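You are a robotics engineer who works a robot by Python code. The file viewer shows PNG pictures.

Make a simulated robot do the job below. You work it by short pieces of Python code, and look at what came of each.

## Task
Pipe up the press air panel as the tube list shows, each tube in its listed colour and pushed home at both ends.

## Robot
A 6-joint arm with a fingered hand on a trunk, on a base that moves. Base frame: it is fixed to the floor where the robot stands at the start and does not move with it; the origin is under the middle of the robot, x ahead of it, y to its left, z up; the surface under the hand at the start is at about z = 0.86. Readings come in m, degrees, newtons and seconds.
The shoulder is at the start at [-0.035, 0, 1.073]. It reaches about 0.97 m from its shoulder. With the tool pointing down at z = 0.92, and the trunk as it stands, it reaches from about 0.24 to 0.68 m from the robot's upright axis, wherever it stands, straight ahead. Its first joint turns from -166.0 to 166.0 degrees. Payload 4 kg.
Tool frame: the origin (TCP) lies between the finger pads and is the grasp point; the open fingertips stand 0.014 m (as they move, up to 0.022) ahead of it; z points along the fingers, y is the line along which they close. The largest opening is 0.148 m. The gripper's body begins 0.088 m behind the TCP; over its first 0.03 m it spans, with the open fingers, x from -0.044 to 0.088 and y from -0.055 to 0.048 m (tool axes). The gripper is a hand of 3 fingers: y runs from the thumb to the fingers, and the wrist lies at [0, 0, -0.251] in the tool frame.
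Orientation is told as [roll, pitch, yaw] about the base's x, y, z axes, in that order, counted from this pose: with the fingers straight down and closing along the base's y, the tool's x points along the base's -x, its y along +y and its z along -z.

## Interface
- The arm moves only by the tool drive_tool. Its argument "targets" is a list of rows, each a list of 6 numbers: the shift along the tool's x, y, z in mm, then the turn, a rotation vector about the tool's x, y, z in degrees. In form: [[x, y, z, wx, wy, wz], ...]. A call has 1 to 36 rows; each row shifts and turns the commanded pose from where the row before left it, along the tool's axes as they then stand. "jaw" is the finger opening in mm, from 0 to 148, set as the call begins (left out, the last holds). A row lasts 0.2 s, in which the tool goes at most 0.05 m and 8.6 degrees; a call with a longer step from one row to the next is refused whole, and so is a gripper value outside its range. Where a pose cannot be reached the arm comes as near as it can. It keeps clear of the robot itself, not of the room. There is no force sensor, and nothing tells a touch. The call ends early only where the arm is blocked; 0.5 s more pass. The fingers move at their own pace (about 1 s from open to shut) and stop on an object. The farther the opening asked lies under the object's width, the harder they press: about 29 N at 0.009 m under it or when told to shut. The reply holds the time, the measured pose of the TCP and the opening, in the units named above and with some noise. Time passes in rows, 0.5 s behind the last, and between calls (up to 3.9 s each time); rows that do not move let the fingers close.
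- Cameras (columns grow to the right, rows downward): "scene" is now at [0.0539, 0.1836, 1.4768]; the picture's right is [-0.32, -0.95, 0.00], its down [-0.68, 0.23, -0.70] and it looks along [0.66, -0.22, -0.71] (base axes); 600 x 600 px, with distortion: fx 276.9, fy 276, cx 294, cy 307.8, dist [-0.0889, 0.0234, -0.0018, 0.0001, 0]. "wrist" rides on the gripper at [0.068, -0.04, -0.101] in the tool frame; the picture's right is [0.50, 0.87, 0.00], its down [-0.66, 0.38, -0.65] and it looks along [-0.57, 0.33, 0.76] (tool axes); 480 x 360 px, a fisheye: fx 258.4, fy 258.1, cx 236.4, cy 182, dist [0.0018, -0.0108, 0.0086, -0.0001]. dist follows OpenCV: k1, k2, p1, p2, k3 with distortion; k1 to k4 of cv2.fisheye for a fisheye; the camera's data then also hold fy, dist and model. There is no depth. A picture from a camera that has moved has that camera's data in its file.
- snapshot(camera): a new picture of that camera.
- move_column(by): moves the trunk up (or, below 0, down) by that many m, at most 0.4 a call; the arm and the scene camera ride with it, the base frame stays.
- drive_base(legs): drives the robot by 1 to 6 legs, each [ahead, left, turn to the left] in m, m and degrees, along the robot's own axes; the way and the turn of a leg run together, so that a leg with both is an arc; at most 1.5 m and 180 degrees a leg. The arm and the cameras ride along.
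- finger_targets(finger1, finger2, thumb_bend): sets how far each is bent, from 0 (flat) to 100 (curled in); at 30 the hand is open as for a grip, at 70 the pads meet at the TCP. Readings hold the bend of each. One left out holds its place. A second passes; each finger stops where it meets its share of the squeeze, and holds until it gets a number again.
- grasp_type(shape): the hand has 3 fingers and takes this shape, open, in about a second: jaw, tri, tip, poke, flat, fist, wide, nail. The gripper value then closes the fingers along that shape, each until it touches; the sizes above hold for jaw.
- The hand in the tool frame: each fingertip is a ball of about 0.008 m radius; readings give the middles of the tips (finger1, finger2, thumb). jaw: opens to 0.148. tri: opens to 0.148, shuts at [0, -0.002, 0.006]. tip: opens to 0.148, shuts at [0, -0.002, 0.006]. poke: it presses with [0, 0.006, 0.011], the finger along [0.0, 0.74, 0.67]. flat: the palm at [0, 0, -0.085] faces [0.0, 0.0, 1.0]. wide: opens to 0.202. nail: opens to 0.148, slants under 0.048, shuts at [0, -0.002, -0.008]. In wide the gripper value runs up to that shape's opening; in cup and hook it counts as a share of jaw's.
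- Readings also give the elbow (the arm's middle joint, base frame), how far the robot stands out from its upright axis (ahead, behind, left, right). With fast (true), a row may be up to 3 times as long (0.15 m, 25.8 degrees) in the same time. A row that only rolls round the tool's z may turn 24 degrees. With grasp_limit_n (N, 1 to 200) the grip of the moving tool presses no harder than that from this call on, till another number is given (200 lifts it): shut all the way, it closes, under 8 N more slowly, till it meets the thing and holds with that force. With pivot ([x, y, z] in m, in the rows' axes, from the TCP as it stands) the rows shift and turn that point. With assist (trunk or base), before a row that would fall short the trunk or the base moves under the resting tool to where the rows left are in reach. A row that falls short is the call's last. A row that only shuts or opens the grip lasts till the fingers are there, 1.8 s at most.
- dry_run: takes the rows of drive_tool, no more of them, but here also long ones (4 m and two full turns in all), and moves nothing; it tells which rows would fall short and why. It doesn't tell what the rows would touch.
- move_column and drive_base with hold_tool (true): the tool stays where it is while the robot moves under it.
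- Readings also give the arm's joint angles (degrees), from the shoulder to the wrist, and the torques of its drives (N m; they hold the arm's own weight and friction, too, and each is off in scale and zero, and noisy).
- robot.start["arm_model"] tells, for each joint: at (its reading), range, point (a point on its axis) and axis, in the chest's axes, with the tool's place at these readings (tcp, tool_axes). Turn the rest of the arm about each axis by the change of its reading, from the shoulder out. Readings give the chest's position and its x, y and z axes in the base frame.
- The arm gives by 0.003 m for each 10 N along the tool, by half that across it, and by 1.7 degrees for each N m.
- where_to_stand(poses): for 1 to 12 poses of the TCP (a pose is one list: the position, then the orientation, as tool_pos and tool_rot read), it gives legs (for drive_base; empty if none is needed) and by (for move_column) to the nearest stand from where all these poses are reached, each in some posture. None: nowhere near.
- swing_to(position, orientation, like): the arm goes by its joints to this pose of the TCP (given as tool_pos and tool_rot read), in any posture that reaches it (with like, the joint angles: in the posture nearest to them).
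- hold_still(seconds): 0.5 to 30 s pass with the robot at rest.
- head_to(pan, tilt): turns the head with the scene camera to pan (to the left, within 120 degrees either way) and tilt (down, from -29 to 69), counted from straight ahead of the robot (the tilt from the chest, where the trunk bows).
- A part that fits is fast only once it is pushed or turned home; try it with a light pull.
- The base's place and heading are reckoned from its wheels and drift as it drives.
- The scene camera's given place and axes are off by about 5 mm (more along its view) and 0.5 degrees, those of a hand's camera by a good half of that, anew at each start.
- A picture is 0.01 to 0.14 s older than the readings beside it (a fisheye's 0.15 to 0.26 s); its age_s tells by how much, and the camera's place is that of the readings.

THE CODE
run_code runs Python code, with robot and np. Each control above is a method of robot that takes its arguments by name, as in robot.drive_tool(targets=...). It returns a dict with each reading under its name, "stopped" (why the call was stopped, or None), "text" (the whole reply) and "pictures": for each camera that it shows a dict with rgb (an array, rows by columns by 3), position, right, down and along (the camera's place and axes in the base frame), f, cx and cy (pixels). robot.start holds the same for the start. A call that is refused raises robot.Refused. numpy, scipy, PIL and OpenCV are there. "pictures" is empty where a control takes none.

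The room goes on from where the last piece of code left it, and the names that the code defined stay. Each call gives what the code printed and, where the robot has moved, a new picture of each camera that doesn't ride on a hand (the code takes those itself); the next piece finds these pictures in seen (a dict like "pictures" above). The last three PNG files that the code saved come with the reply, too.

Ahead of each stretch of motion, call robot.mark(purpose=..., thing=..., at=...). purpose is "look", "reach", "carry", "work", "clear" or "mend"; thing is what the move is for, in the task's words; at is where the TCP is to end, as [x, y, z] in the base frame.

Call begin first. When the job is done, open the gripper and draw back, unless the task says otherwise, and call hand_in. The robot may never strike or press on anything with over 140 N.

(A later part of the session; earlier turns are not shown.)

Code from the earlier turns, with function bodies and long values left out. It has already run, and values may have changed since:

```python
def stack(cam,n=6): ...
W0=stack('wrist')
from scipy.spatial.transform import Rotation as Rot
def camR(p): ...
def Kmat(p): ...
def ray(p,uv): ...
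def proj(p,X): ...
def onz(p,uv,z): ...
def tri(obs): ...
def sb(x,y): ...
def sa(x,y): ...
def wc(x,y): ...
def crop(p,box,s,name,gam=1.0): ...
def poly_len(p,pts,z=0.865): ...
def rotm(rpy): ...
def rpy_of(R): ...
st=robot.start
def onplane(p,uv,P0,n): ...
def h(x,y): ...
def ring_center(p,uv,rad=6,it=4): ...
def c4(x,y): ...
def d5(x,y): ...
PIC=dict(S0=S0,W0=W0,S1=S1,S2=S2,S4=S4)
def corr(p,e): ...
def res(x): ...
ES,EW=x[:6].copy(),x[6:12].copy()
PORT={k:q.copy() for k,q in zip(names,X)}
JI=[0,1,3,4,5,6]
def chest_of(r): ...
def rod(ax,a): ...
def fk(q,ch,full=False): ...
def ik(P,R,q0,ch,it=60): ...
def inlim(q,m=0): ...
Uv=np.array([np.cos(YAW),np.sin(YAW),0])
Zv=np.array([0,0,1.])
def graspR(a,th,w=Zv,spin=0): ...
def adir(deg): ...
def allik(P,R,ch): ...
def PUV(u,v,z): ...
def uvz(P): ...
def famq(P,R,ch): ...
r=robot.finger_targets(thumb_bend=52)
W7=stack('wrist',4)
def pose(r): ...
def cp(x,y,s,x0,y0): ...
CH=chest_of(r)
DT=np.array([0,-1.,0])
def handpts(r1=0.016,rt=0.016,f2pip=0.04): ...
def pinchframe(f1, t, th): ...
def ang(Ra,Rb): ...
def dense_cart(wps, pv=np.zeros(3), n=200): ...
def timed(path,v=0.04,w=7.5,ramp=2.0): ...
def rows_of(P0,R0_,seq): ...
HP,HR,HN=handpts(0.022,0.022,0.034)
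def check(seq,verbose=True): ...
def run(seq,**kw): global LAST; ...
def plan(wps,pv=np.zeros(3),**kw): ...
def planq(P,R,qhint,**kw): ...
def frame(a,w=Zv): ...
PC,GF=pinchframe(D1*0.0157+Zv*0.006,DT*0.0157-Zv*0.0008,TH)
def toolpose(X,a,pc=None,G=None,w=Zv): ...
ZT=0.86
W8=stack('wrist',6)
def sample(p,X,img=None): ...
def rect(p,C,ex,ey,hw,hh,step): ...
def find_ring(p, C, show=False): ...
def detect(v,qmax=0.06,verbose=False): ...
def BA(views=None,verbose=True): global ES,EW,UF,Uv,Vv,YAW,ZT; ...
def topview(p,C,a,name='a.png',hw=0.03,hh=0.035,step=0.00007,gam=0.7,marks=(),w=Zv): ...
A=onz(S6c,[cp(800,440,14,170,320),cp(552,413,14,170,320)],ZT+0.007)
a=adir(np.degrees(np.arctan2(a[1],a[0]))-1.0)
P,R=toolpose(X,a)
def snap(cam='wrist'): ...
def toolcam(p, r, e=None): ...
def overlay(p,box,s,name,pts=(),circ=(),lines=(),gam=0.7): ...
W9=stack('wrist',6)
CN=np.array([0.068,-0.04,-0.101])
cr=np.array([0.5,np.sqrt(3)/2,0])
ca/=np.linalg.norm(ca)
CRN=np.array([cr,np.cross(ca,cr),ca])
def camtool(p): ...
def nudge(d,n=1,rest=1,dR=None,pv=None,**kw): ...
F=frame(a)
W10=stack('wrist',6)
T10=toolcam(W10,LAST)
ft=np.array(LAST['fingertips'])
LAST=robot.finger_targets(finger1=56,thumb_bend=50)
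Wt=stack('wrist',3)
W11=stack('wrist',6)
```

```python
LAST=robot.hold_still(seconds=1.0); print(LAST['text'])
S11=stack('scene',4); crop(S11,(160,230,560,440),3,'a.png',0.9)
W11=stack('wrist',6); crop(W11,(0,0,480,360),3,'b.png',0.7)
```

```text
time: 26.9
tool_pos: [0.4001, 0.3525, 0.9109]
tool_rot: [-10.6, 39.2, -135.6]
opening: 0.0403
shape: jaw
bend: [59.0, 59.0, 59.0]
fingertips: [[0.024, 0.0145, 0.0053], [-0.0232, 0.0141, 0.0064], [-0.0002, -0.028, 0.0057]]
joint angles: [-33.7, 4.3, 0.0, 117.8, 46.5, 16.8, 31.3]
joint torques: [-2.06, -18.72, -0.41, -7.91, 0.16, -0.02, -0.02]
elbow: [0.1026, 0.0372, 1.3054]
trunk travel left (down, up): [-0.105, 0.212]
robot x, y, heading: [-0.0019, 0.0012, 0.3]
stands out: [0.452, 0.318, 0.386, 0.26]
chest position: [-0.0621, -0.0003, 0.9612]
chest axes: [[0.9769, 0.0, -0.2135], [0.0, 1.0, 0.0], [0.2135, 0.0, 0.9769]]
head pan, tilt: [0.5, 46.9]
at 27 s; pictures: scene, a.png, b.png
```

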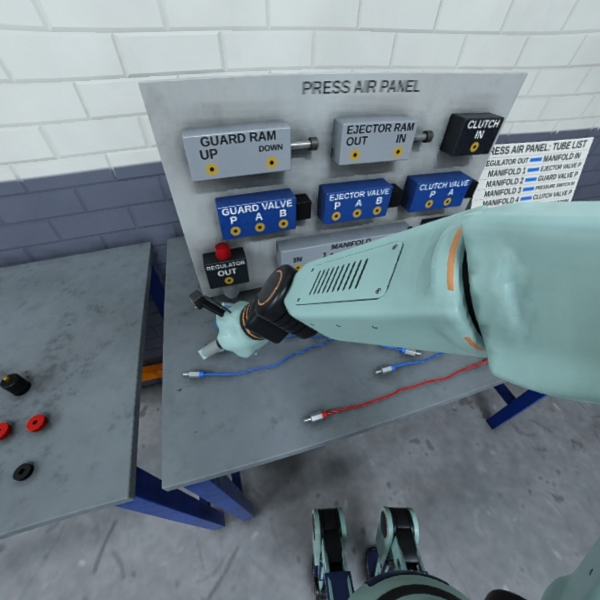

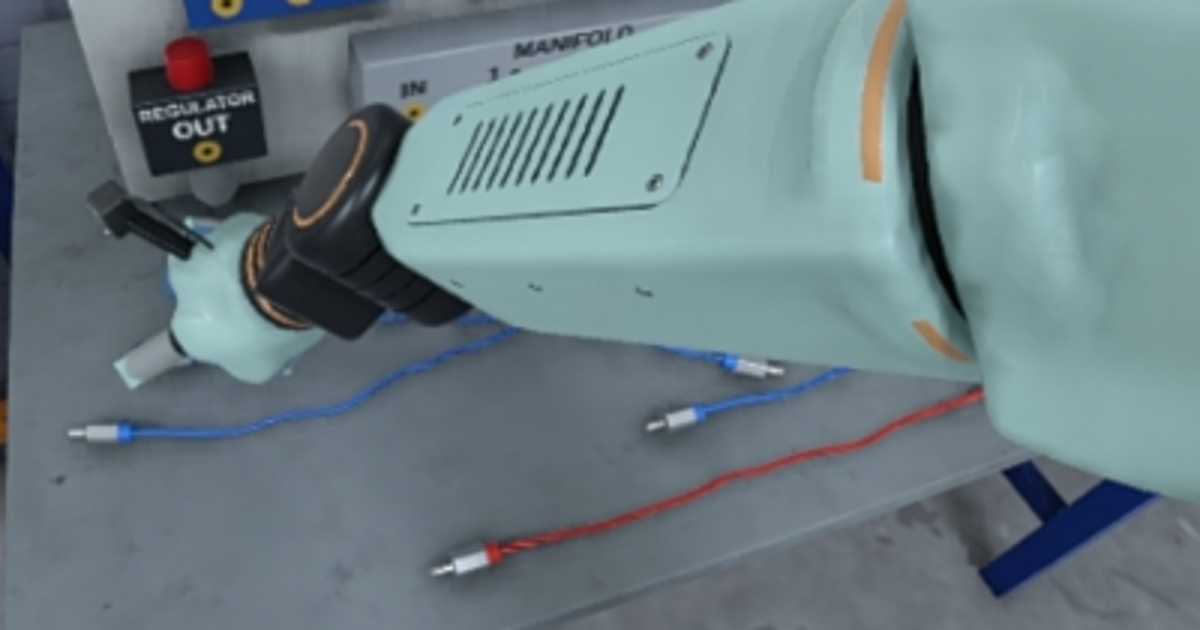

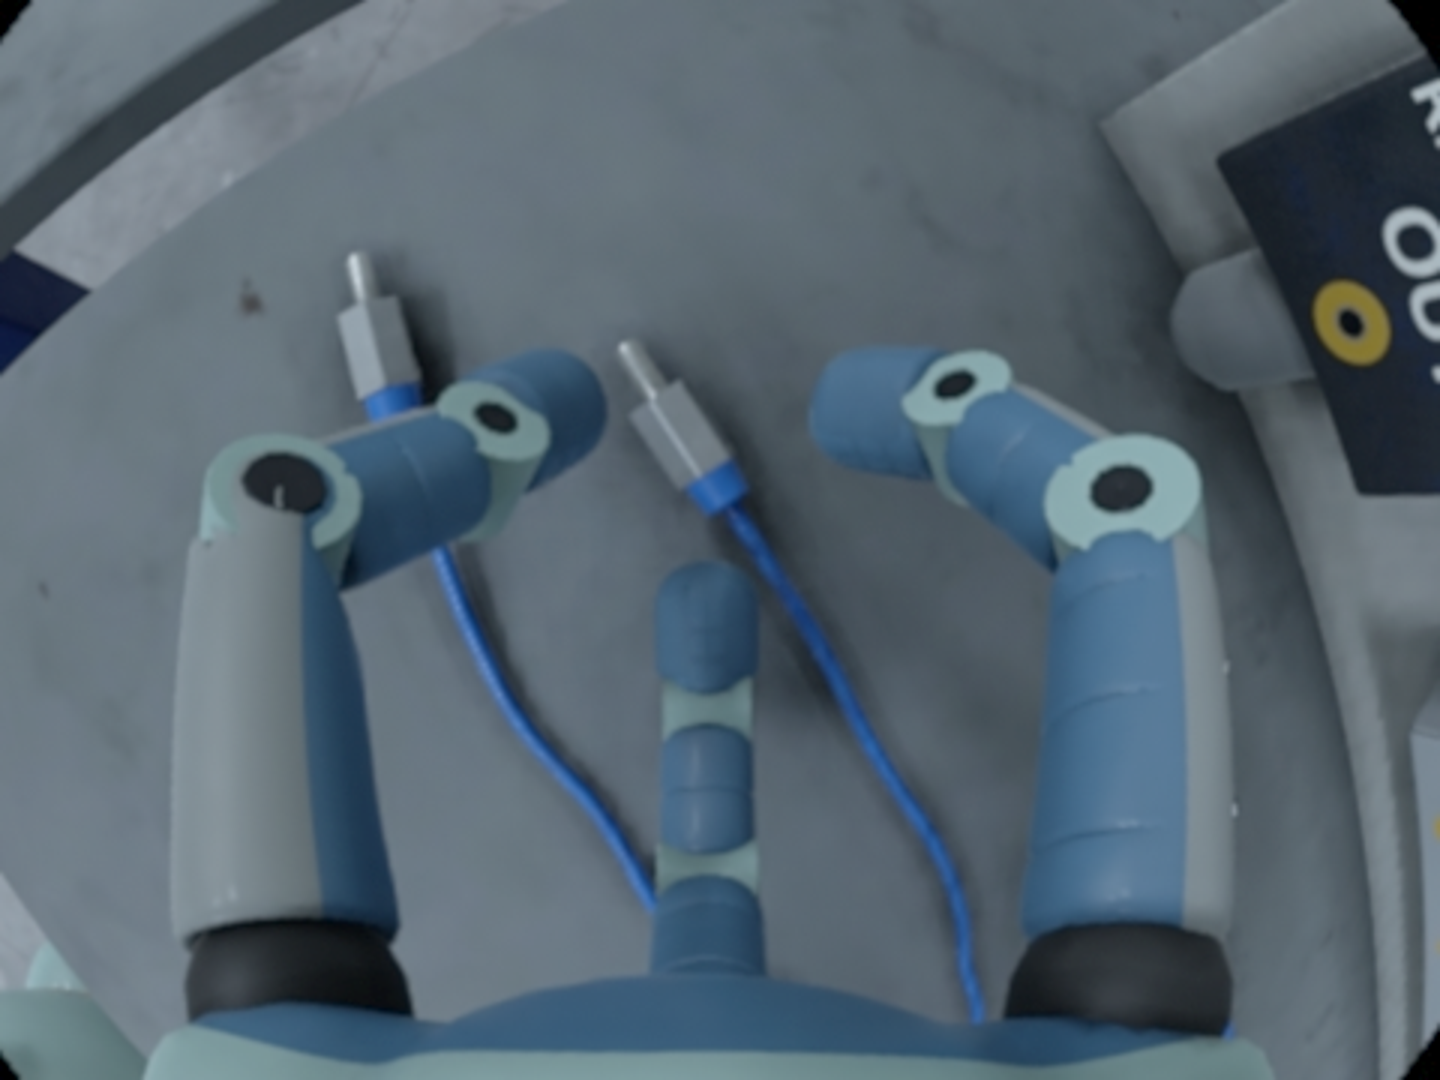

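```python
def show(r): print(r['time'],r['shape'],r['bend'],r['fingertips'],r['opening'])
LAST=robot.finger_targets(finger2=92); show(LAST)
LAST=robot.hold_still(seconds=1.0); show(LAST)
W12=stack('wrist',3); crop(W12,(0,0,480,360),2,'b.png',0.7)
```

```text
28.1 fingers [59.0, 89.0, 59.0] [[0.024, 0.0145, 0.0053], [0.0154, -0.0087, -0.0242], [-0.0002, -0.028, 0.0057]] 0.0333
29.1 fingers [59.0, 92.0, 36.0] [[0.024, 0.0145, 0.0053], [0.0175, -0.0093, -0.0299], [-0.0002, -0.028, 0.0057]] 0.0337
at 29 s; pictures: scene, b.png
```

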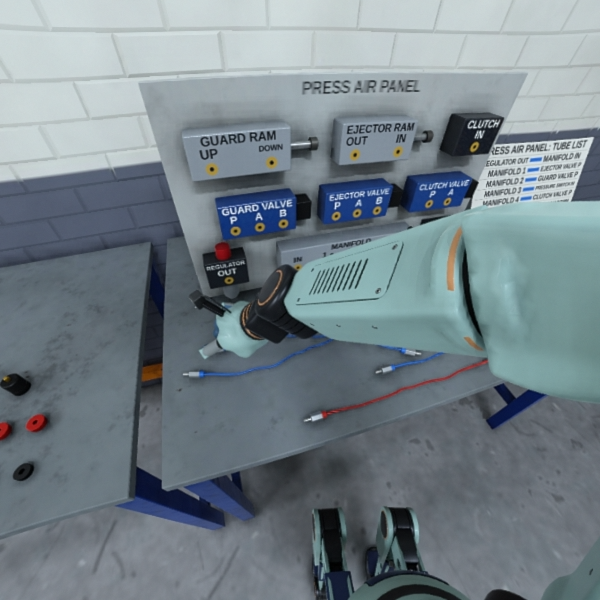

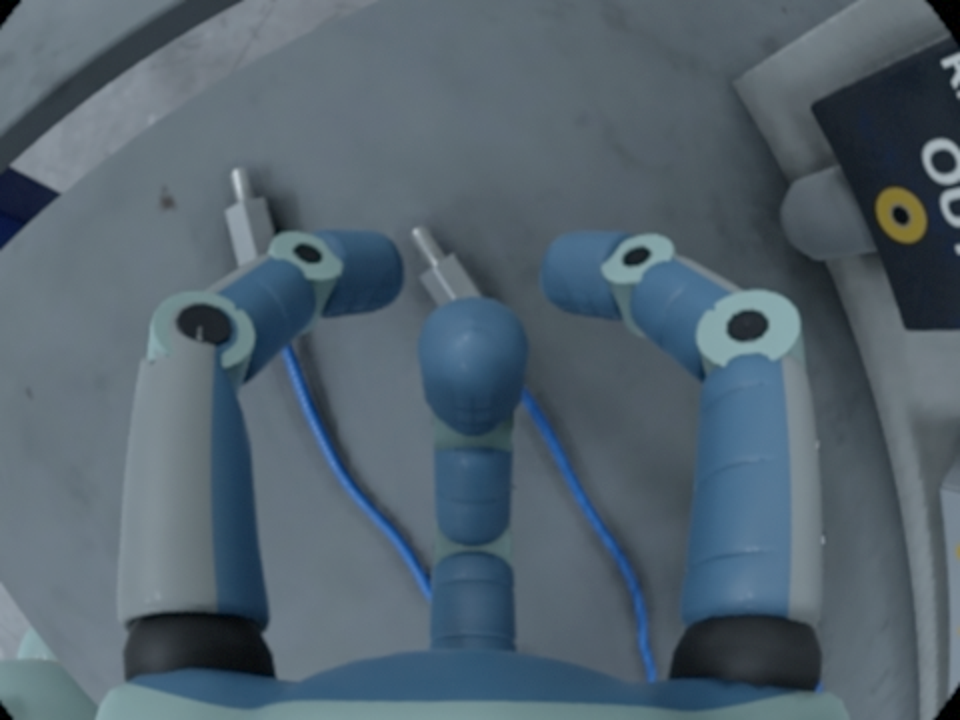

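```python
LAST=robot.finger_targets(finger1=61,thumb_bend=61); show(LAST)
W12=stack('wrist',3); crop(W12,(0,0,480,360),2,'a.png',0.7)
LAST=robot.hold_still(seconds=1.0); show(LAST)
W12=stack('wrist',3); crop(W12,(0,0,480,360),2,'b.png',0.7)
```

```text
30.0 fingers [61.0, 92.0, 63.0] [[0.0213, 0.0124, 0.0052], [0.0175, -0.0093, -0.0299], [0.0004, -0.0163, -0.0008]] 0.0221
31.0 fingers [61.0, 92.0, 62.0] [[0.0213, 0.0124, 0.0052], [0.0175, -0.0093, -0.0299], [-0.0003, -0.0182, -0.0008]] 0.0223
at 31 s; pictures: scene, a.png, b.png
```

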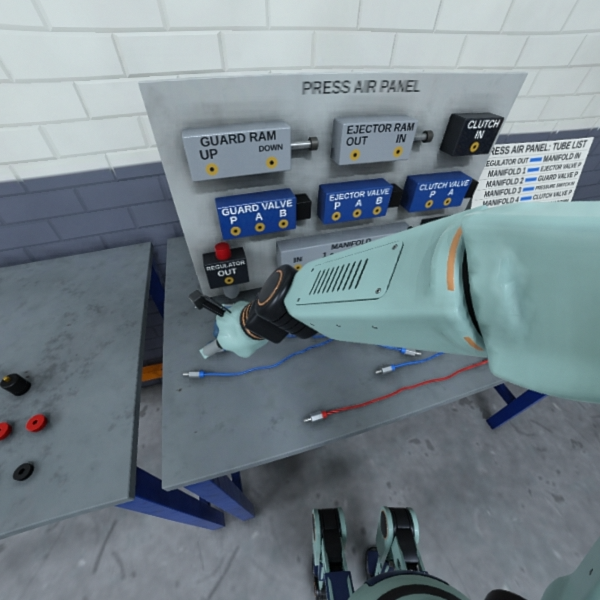

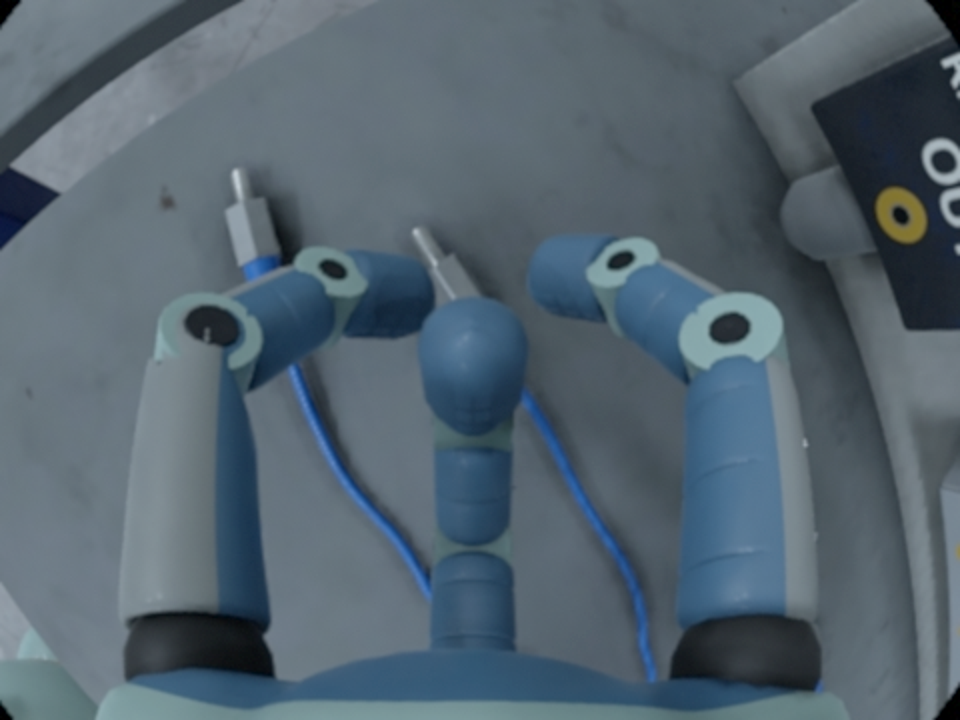

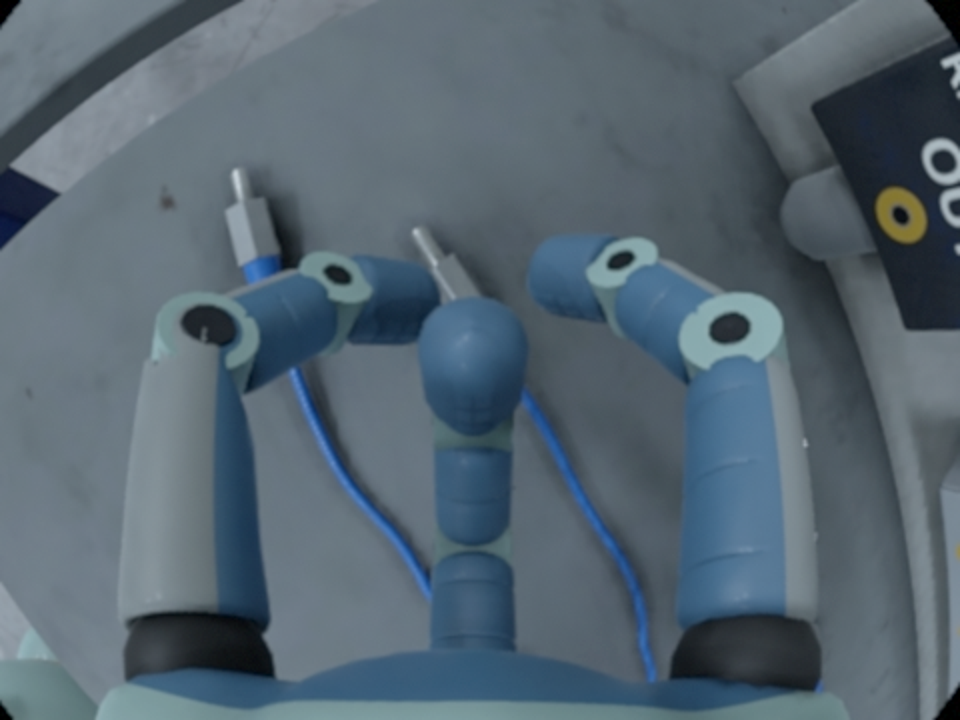

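```python
PIC['W11']=W11; print(detect('W11',verbose=True))
W11c=corr(W11,EW)
A=onz(W11c,[(717/3,488/3),(626/3,343/3)],ZT+0.007); a=A[1]-A[0]; print(np.linalg.norm(a)); a/=np.linalg.norm(a); print(A,a,np.degrees(np.arctan2(a[1],a[0])))
f11=topview(W11c,A[1]-a*0.02,a,'a.png')
TH=45
def setE(th):
    global PC,GF,HP,HR,HN
    t=np.radians(th); a_=np.array([0,-np.cos(t),np.sin(t)]); w_=np.array([0,-np.sin(t),-np.cos(t)]); GF=np.c_[a_,np.cross(w_,a_),w_]; PC=np.array([0,0.008,0.006])
    P_,R_,N_=handpts(0.02,0.02,0.034); P_=P_.copy(); P_[4:8]=P_[0:4]*[-1,1,1]
    P_[8:12]=[DT*0.036-Zv*0.091,DT*0.036-Zv*0.038,DT*0.003-Zv*0.033,DT*-0.021-Zv*0.046]; HP,HR,HN=P_,R_,N_
setE(45)
for nm,X_,a_ in [('pick',A[0],a),('pick+',A[0]+Zv*0.05,a)]+[(k,PORT[k]-0.02*Uv,Uv) for k in ('REG','MIN','M1','M2','M3','PS','GP','GB','EP','EA','CA','GU','GD','EO','CI')]:
    print(nm,allik(*toolpose(X_,a_),CH))
```

```text
W11 REG [-0.   0.6  0.7] 0.049 9.8 True
{'REG': array([449.8039, 107.3525])}
0.038652539491308674
[[0.4116 0.3535 0.8682]
 [0.4004 0.3905 0.8682]] [-0.2878  0.9577  0.    ] 106.7285435964415
pick [array([-22.,  22.,  96.,  50.,  58.,  64.]), array([ -22.,   22.,   96., -130.,  -58., -116.])]
pick+ [array([-22.,  18.,  93.,  47.,  62.,  70.]), array([ -22.,   18.,   93., -133.,  -62., -110.])]
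REG [array([ -41.,   13.,  101.,  -62.,   26., -109.]), array([-41.,  13., 101., 118., -26.,  71.])]
MIN [array([ -21.,    6.,  107.,  -30.,   11., -151.]), array([-21.,   6., 107., 150., -11.,  29.])]
M1 [array([-12.,   6., 107.,  12.,  10., 163.]), array([ -12.,    6.,  107., -168.,  -10.,  -17.])]
M2 [array([ -3.,   8., 104.,  39.,  15., 131.]), array([  -3.,    8.,  104., -141.,  -15.,  -49.])]
M3 [array([  5.,  10., 100.,  50.,  21., 117.]), array([   5.,   10.,  100., -130.,  -21.,  -63.])]
PS [array([ 26.,  28.,  71.,  52.,  44., 108.]), array([  26.,   28.,   71., -128.,  -44.,  -72.])]
GP [array([ -40.,    5.,   90.,  -38.,   36., -138.]), array([-40.,   5.,  90., 142., -36.,  42.])]
GB [array([ -27.,    1.,   94.,  -21.,   30., -159.]), array([-27.,   1.,  94., 159., -30.,  21.])]
EP [array([-10.,   0.,  94.,   7.,  29., 167.]), array([ -10.,    0.,   94., -173.,  -29.,  -13.])]
EA [array([ -3.,   2.,  92.,  18.,  31., 154.]), array([  -3.,    2.,   92., -162.,  -31.,  -26.])]
CA [array([ 24.,  20.,  65.,  41.,  52., 125.]), array([  24.,   20.,   65., -139.,  -52.,  -55.])]
GU [array([ -45.,    7.,   68.,  -31.,   56., -148.]), array([-45.,   7.,  68., 149., -56.,  32.])]
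GD [array([ -31.,    1.,   74.,  -19.,   50., -163.]), array([-31.,   1.,  74., 161., -50.,  17.])]
EO [array([ -7.,   1.,  73.,   8.,  49., 167.]), array([  -7.,    1.,   73., -172.,  -49.,  -13.])]
CI [array([ 26.,  30.,  27.,  34.,  76., 141.]), array([  26.,   30.,   27., -146.,  -76.,  -39.])]
at 31 s; pictures: a.png
```

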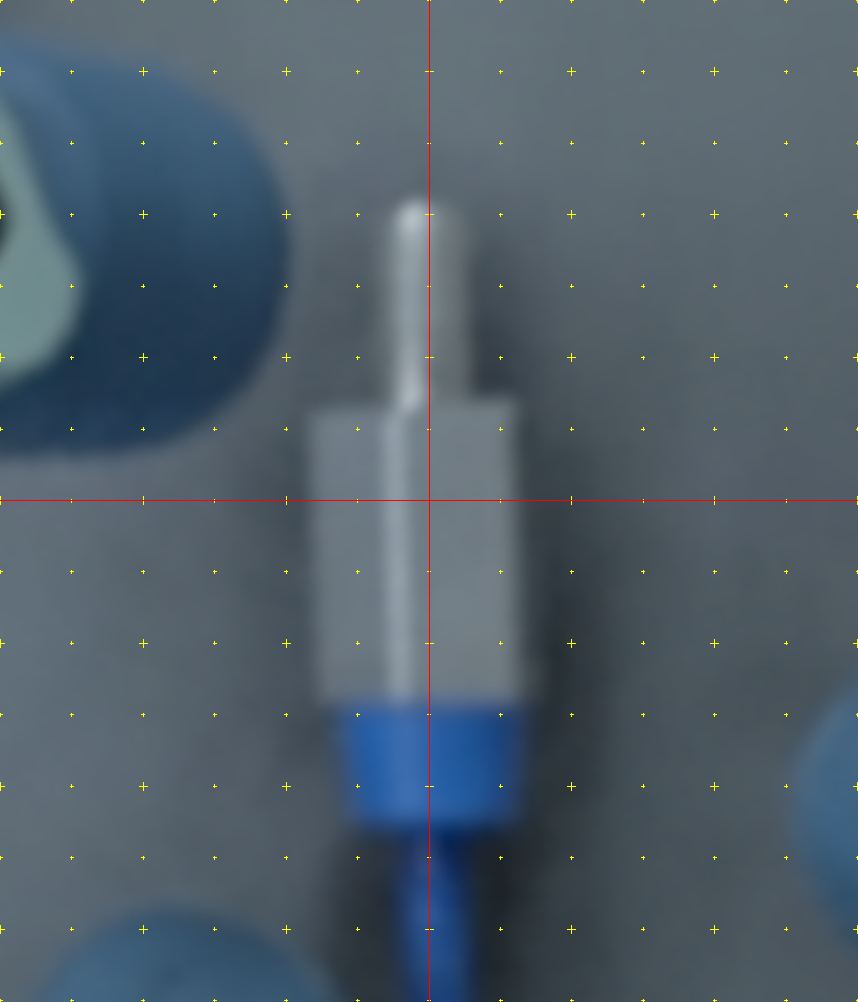

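```python
a=adir(107.5); Fr=f11(428,403)
X=Fr-a*0.013; X[2]=ZT+0.008
P,R=toolpose(X+Zv*0.035,a); seq=plan([(P,R)]); check(seq)
robot.mark(purpose="mend",thing="blue tube, left plug",at=[float(v) for v in P-Zv*0.035])
run(seq,jaw=42); show(LAST)
LAST=robot.finger_targets(finger1=60,finger2=60,thumb_bend=100); show(LAST)
LAST=robot.finger_targets(finger1=62,finger2=62); show(LAST)
W13=stack('wrist',4); T13=toolcam(W13,LAST); ft=np.array(LAST['fingertips'])
overlay(T13,(0,0,480,360),3,'a.png',pts=list(ft)+[PC],circ=[(f,0.008) for f in ft])
```

```text
rows 9 ok True ikerr 0.0 qend [-24.  20.  93.  47.  61.  69.] min [-34.   4.  93.  41.  17.  31.] max [-24.  20. 118.  47.  61.  69.] step [2. 3. 4. 3. 7. 6.] zmin 0.886 umax 0.5957
t 33.3 err mm [ 0.9 -1.2 -0.4] deg 0.33 q [-23.5, 19.7, 0.0, 93.3, 47.1, 60.8, 69.3]
33.3 jaw [59.0, 59.0, 59.0] [[0.0251, 0.0144, 0.0064], [-0.025, 0.0142, 0.006], [-0.0004, -0.0288, 0.0057]] 0.0422
34.5 fingers [60.0, 60.0, 100.0] [[0.023, 0.0134, 0.0063], [-0.0236, 0.0135, 0.0059], [0.0003, 0.0284, -0.0367]] 0.036
35.8 fingers [62.0, 62.0, 100.0] [[0.0201, 0.0107, 0.006], [-0.0194, 0.012, 0.0058], [0.0002, 0.0292, -0.0389]] 0.0365
at 36 s; pictures: scene, a.png
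```

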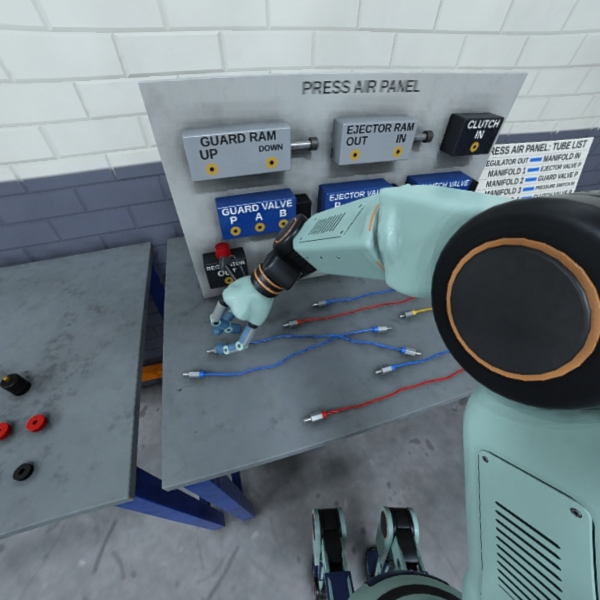

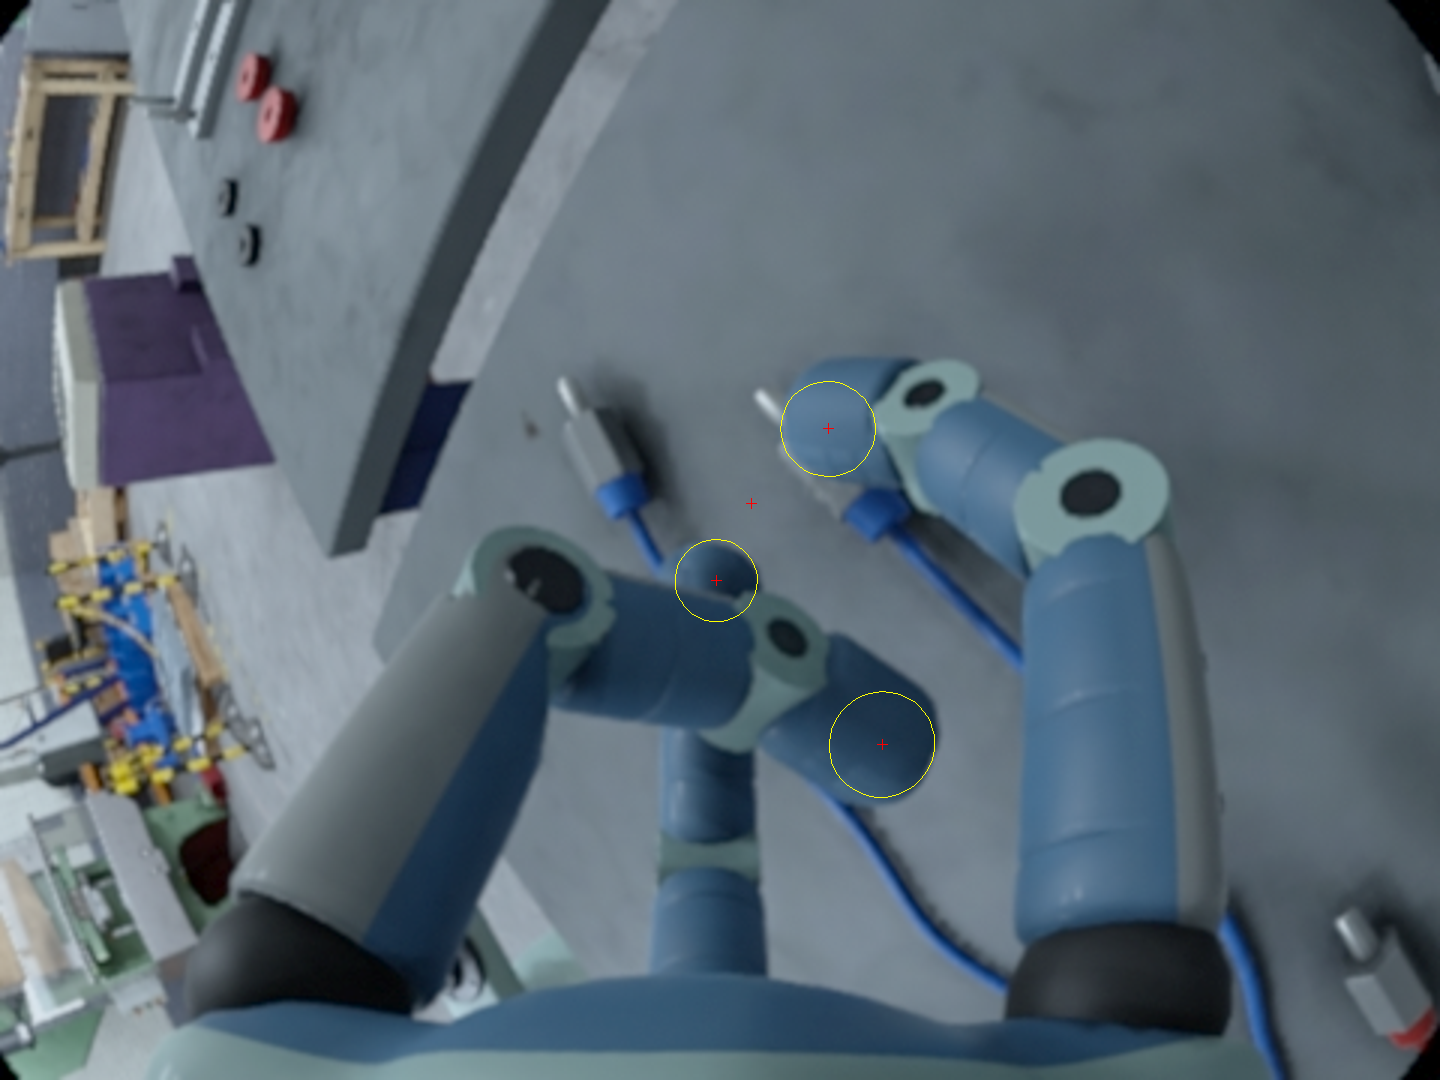

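```python
LS,LB,LC,RS,RH=0.014,0.0205,0.0085,0.003,0.0081
def plugwire(Fr,a,roll=0,w=Zv):
    F=frame(a,w); L=[]
    ring=lambda s,r,n,ph=0:[Fr+F[:,0]*s+r*(np.cos(t+ph)*F[:,1]+np.sin(t+ph)*F[:,2]) for t in np.linspace(0,2*np.pi,n+1)]
    h0,h1=ring(0,RH,6,np.radians(roll)),ring(-LB,RH,6,np.radians(roll)); L+=[h0,h1]+[[p,q] for p,q in zip(h0,h1)]
    L+=[ring(LS-0.001,RS,20),[Fr,Fr+F[:,0]*LS],ring(-LB-LC,0.0057,20)]
    return L
Fr[2]=ZT+0.007
overlay(corr(W13,EW),(220,100,340,200),9,'a.png',lines=plugwire(Fr,a))
P,R=toolpose(X+Zv*0.001,a); seq=plan([(P,R)],v=0.015); check(seq)
run(seq+[seq[-1]]); print(LAST['joint torques']); show(LAST)
W14=stack('wrist',4); W14c=corr(W14,EW); Pt,Rt=pose(LAST); ft=np.array(LAST['fingertips'])@Rt.T+Pt
overlay(W14c,(180,100,320,230),8,'b.png',lines=plugwire(Fr,a),circ=[(f,0.008) for f in ft[:2]]); print(ft[:2]-[0,0,ZT])
```

```text
rows 5 ok True ikerr 0.0 qend [-23.  22.  95.  49.  58.  65.] min [-24.  20.  93.  47.  58.  65.] max [-23.  22.  95.  49.  61.  69.] step [0. 1. 1. 1. 1. 1.] zmin 0.8608 umax 0.5959
t 37.5 err mm [-0.7  0.7  0.9] deg 0.51 q [-23.2, 22.4, 0.0, 95.2, 49.7, 58.2, 65.3]
[-2.01, -24.54, -0.22, -6.9, 0.13, 0.37, 0.0]
37.5 fingers [62.0, 62.0, 100.0] [[0.0201, 0.0106, 0.0058], [-0.0191, 0.0112, 0.0057], [0.0001, 0.0272, -0.0386]] 0.0367
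[[0.427  0.3703 0.0081]
 [0.3898 0.3581 0.0079]]
at 37 s; pictures: scene, a.png, b.png
```

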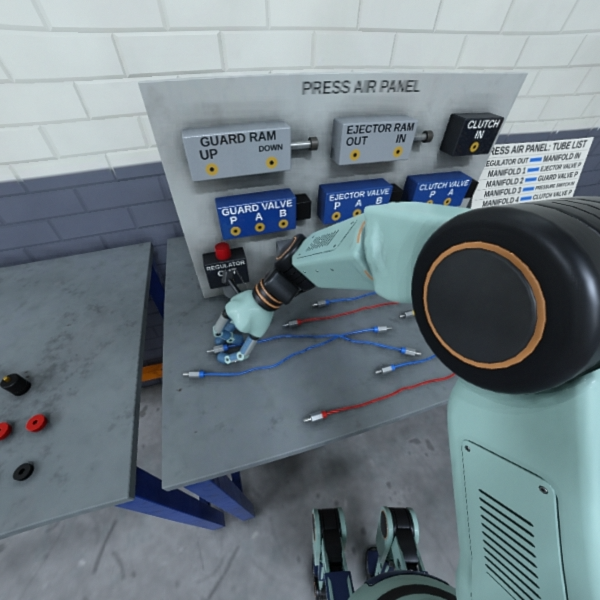

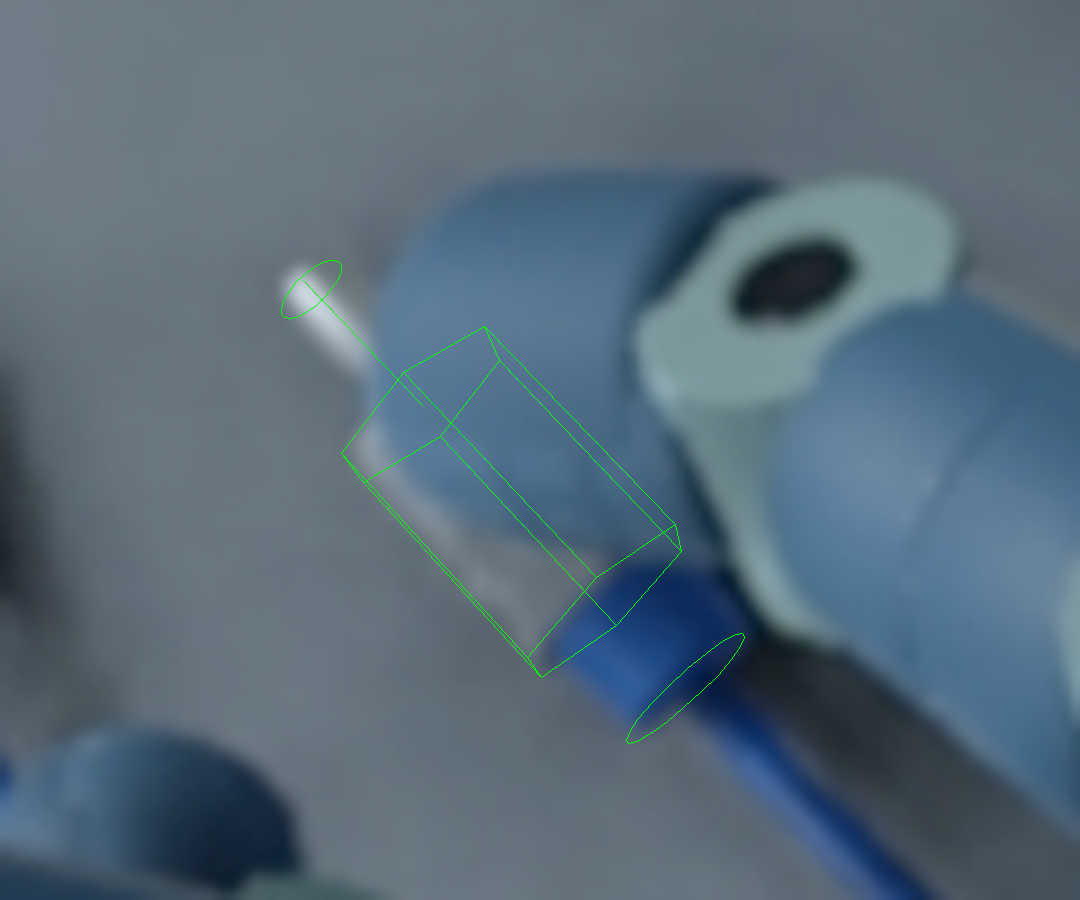

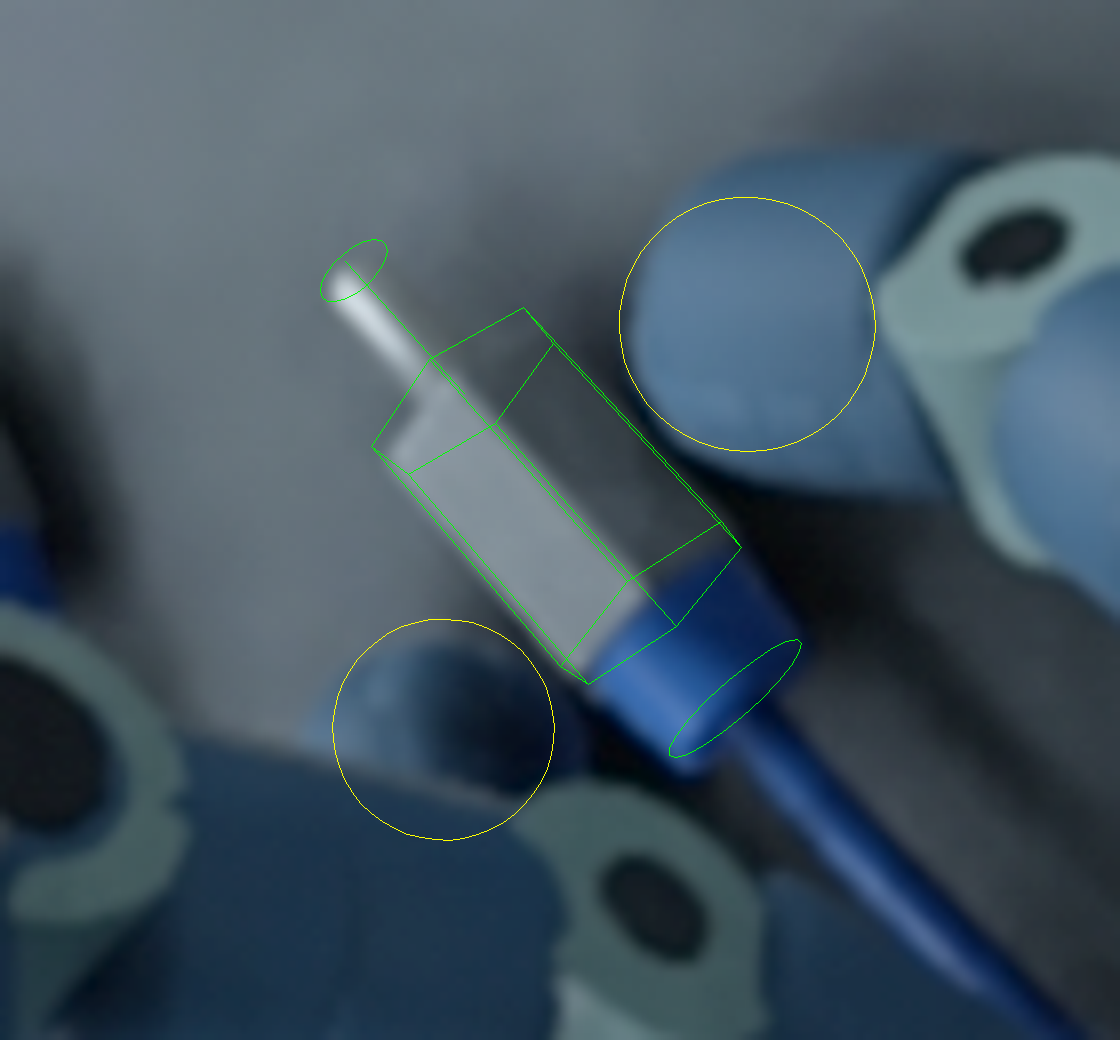

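```python
nudge([0,0,-0.002],rest=0); print(LAST['joint torques'])
LAST=robot.finger_targets(finger1=69,finger2=69); show(LAST); print(LAST['joint torques'],LAST['tool_pos'])
W15=stack('wrist',4); W15c=corr(W15,EW); Pt,Rt=pose(LAST); ft=np.array(LAST['fingertips'])@Rt.T+Pt
overlay(W15c,(180,100,320,230),8,'b.png',lines=plugwire(Fr,a),circ=[(f,0.008) for f in ft[:2]]); print(ft[:2]-[0,0,ZT])
```

```text
t 38.2 err mm [0.2 0.2 1.6] deg 0.14 q [-23.2, 22.5, 0.0, 95.3, 49.8, 58.1, 65.0]
[-1.3, -21.45, -0.03, -5.32, -0.35, 0.07, -0.08]
39.2 fingers [65.0, 65.0, 100.0] [[0.014, 0.007, 0.0082], [-0.0154, 0.0067, 0.0059], [0.0001, 0.0272, -0.0386]] 0.0379
[-2.2, -23.57, -0.11, -6.05, 0.05, 0.29, -0.04] [0.4074, 0.368, 0.8785]
[[0.4204 0.373  0.0065]
 [0.3928 0.3629 0.0085]]
at 39 s; pictures: scene, b.png
```

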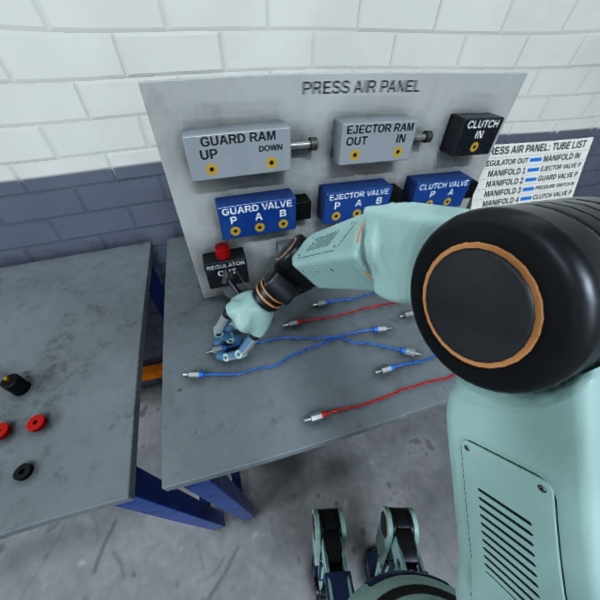

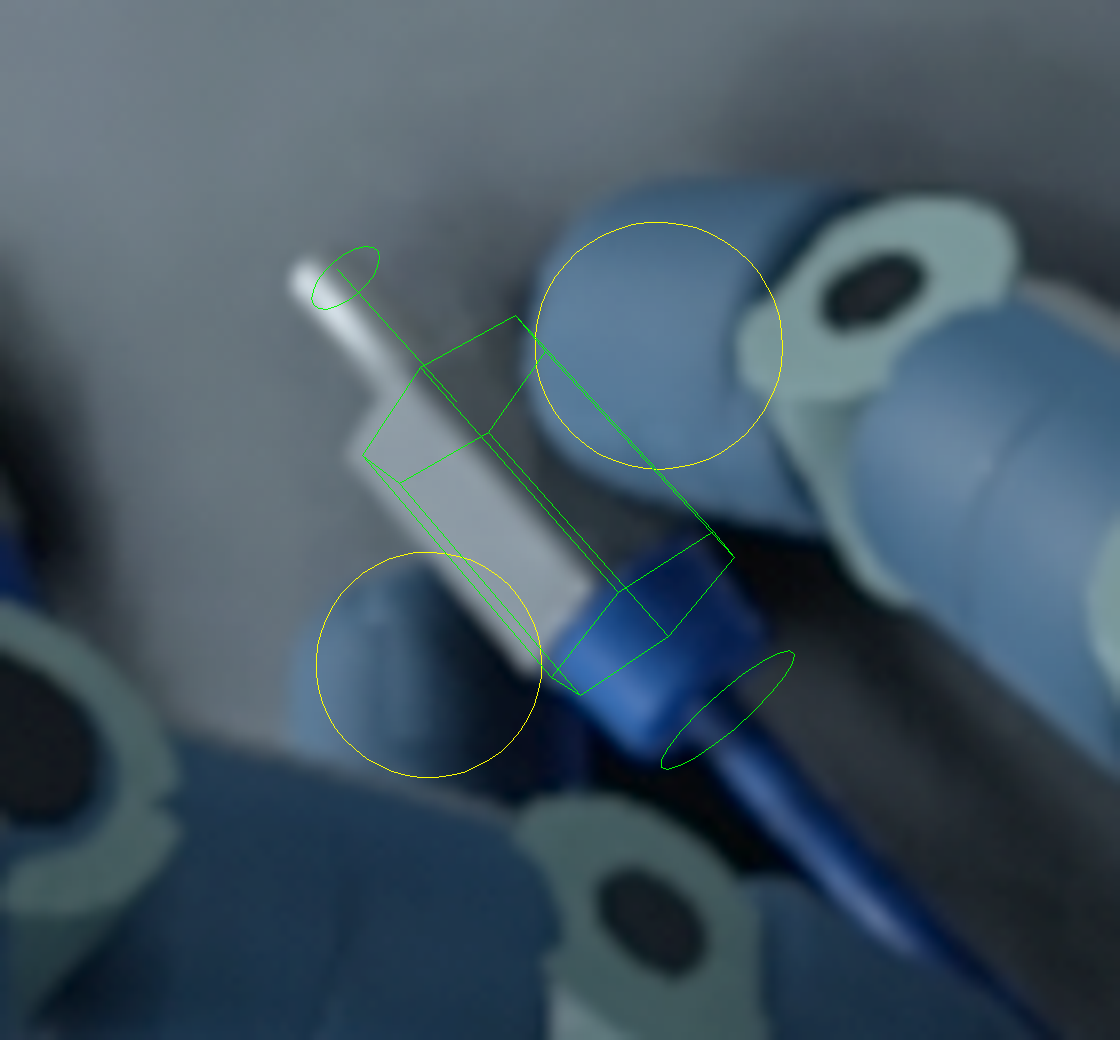

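```python
robot.mark(purpose="carry",thing="blue tube to REGULATOR OUT",at=[float(v) for v in toolpose(PORT['REG']-Uv*0.04,Uv)[0]])
P0,R0_=pose(LAST); seq=plan([(P0+Zv*0.07,R0_)],v=0.025); run(seq+[seq[-1]]); show(LAST)
W16=stack('wrist',6); crop(W16,(180,100,320,230),8,'a.png',0.7); crop(W16,(0,0,480,360),2,'b.png',0.7)
S16=stack('scene',3); crop(S16,(160,230,460,440),4,'c.png',0.9)
```

```text
t 40.5 err mm [ 1.  -0.6  0.7] deg 0.0 q [-23.8, 17.6, 0.0, 91.0, 45.9, 63.9, 73.4]
40.5 fingers [65.0, 64.0, 100.0] [[0.0132, 0.0061, 0.0098], [-0.0152, 0.0066, 0.0091], [0.0001, 0.0272, -0.0386]] 0.04
at 41 s; pictures: scene, a.png, b.png, c.png
```

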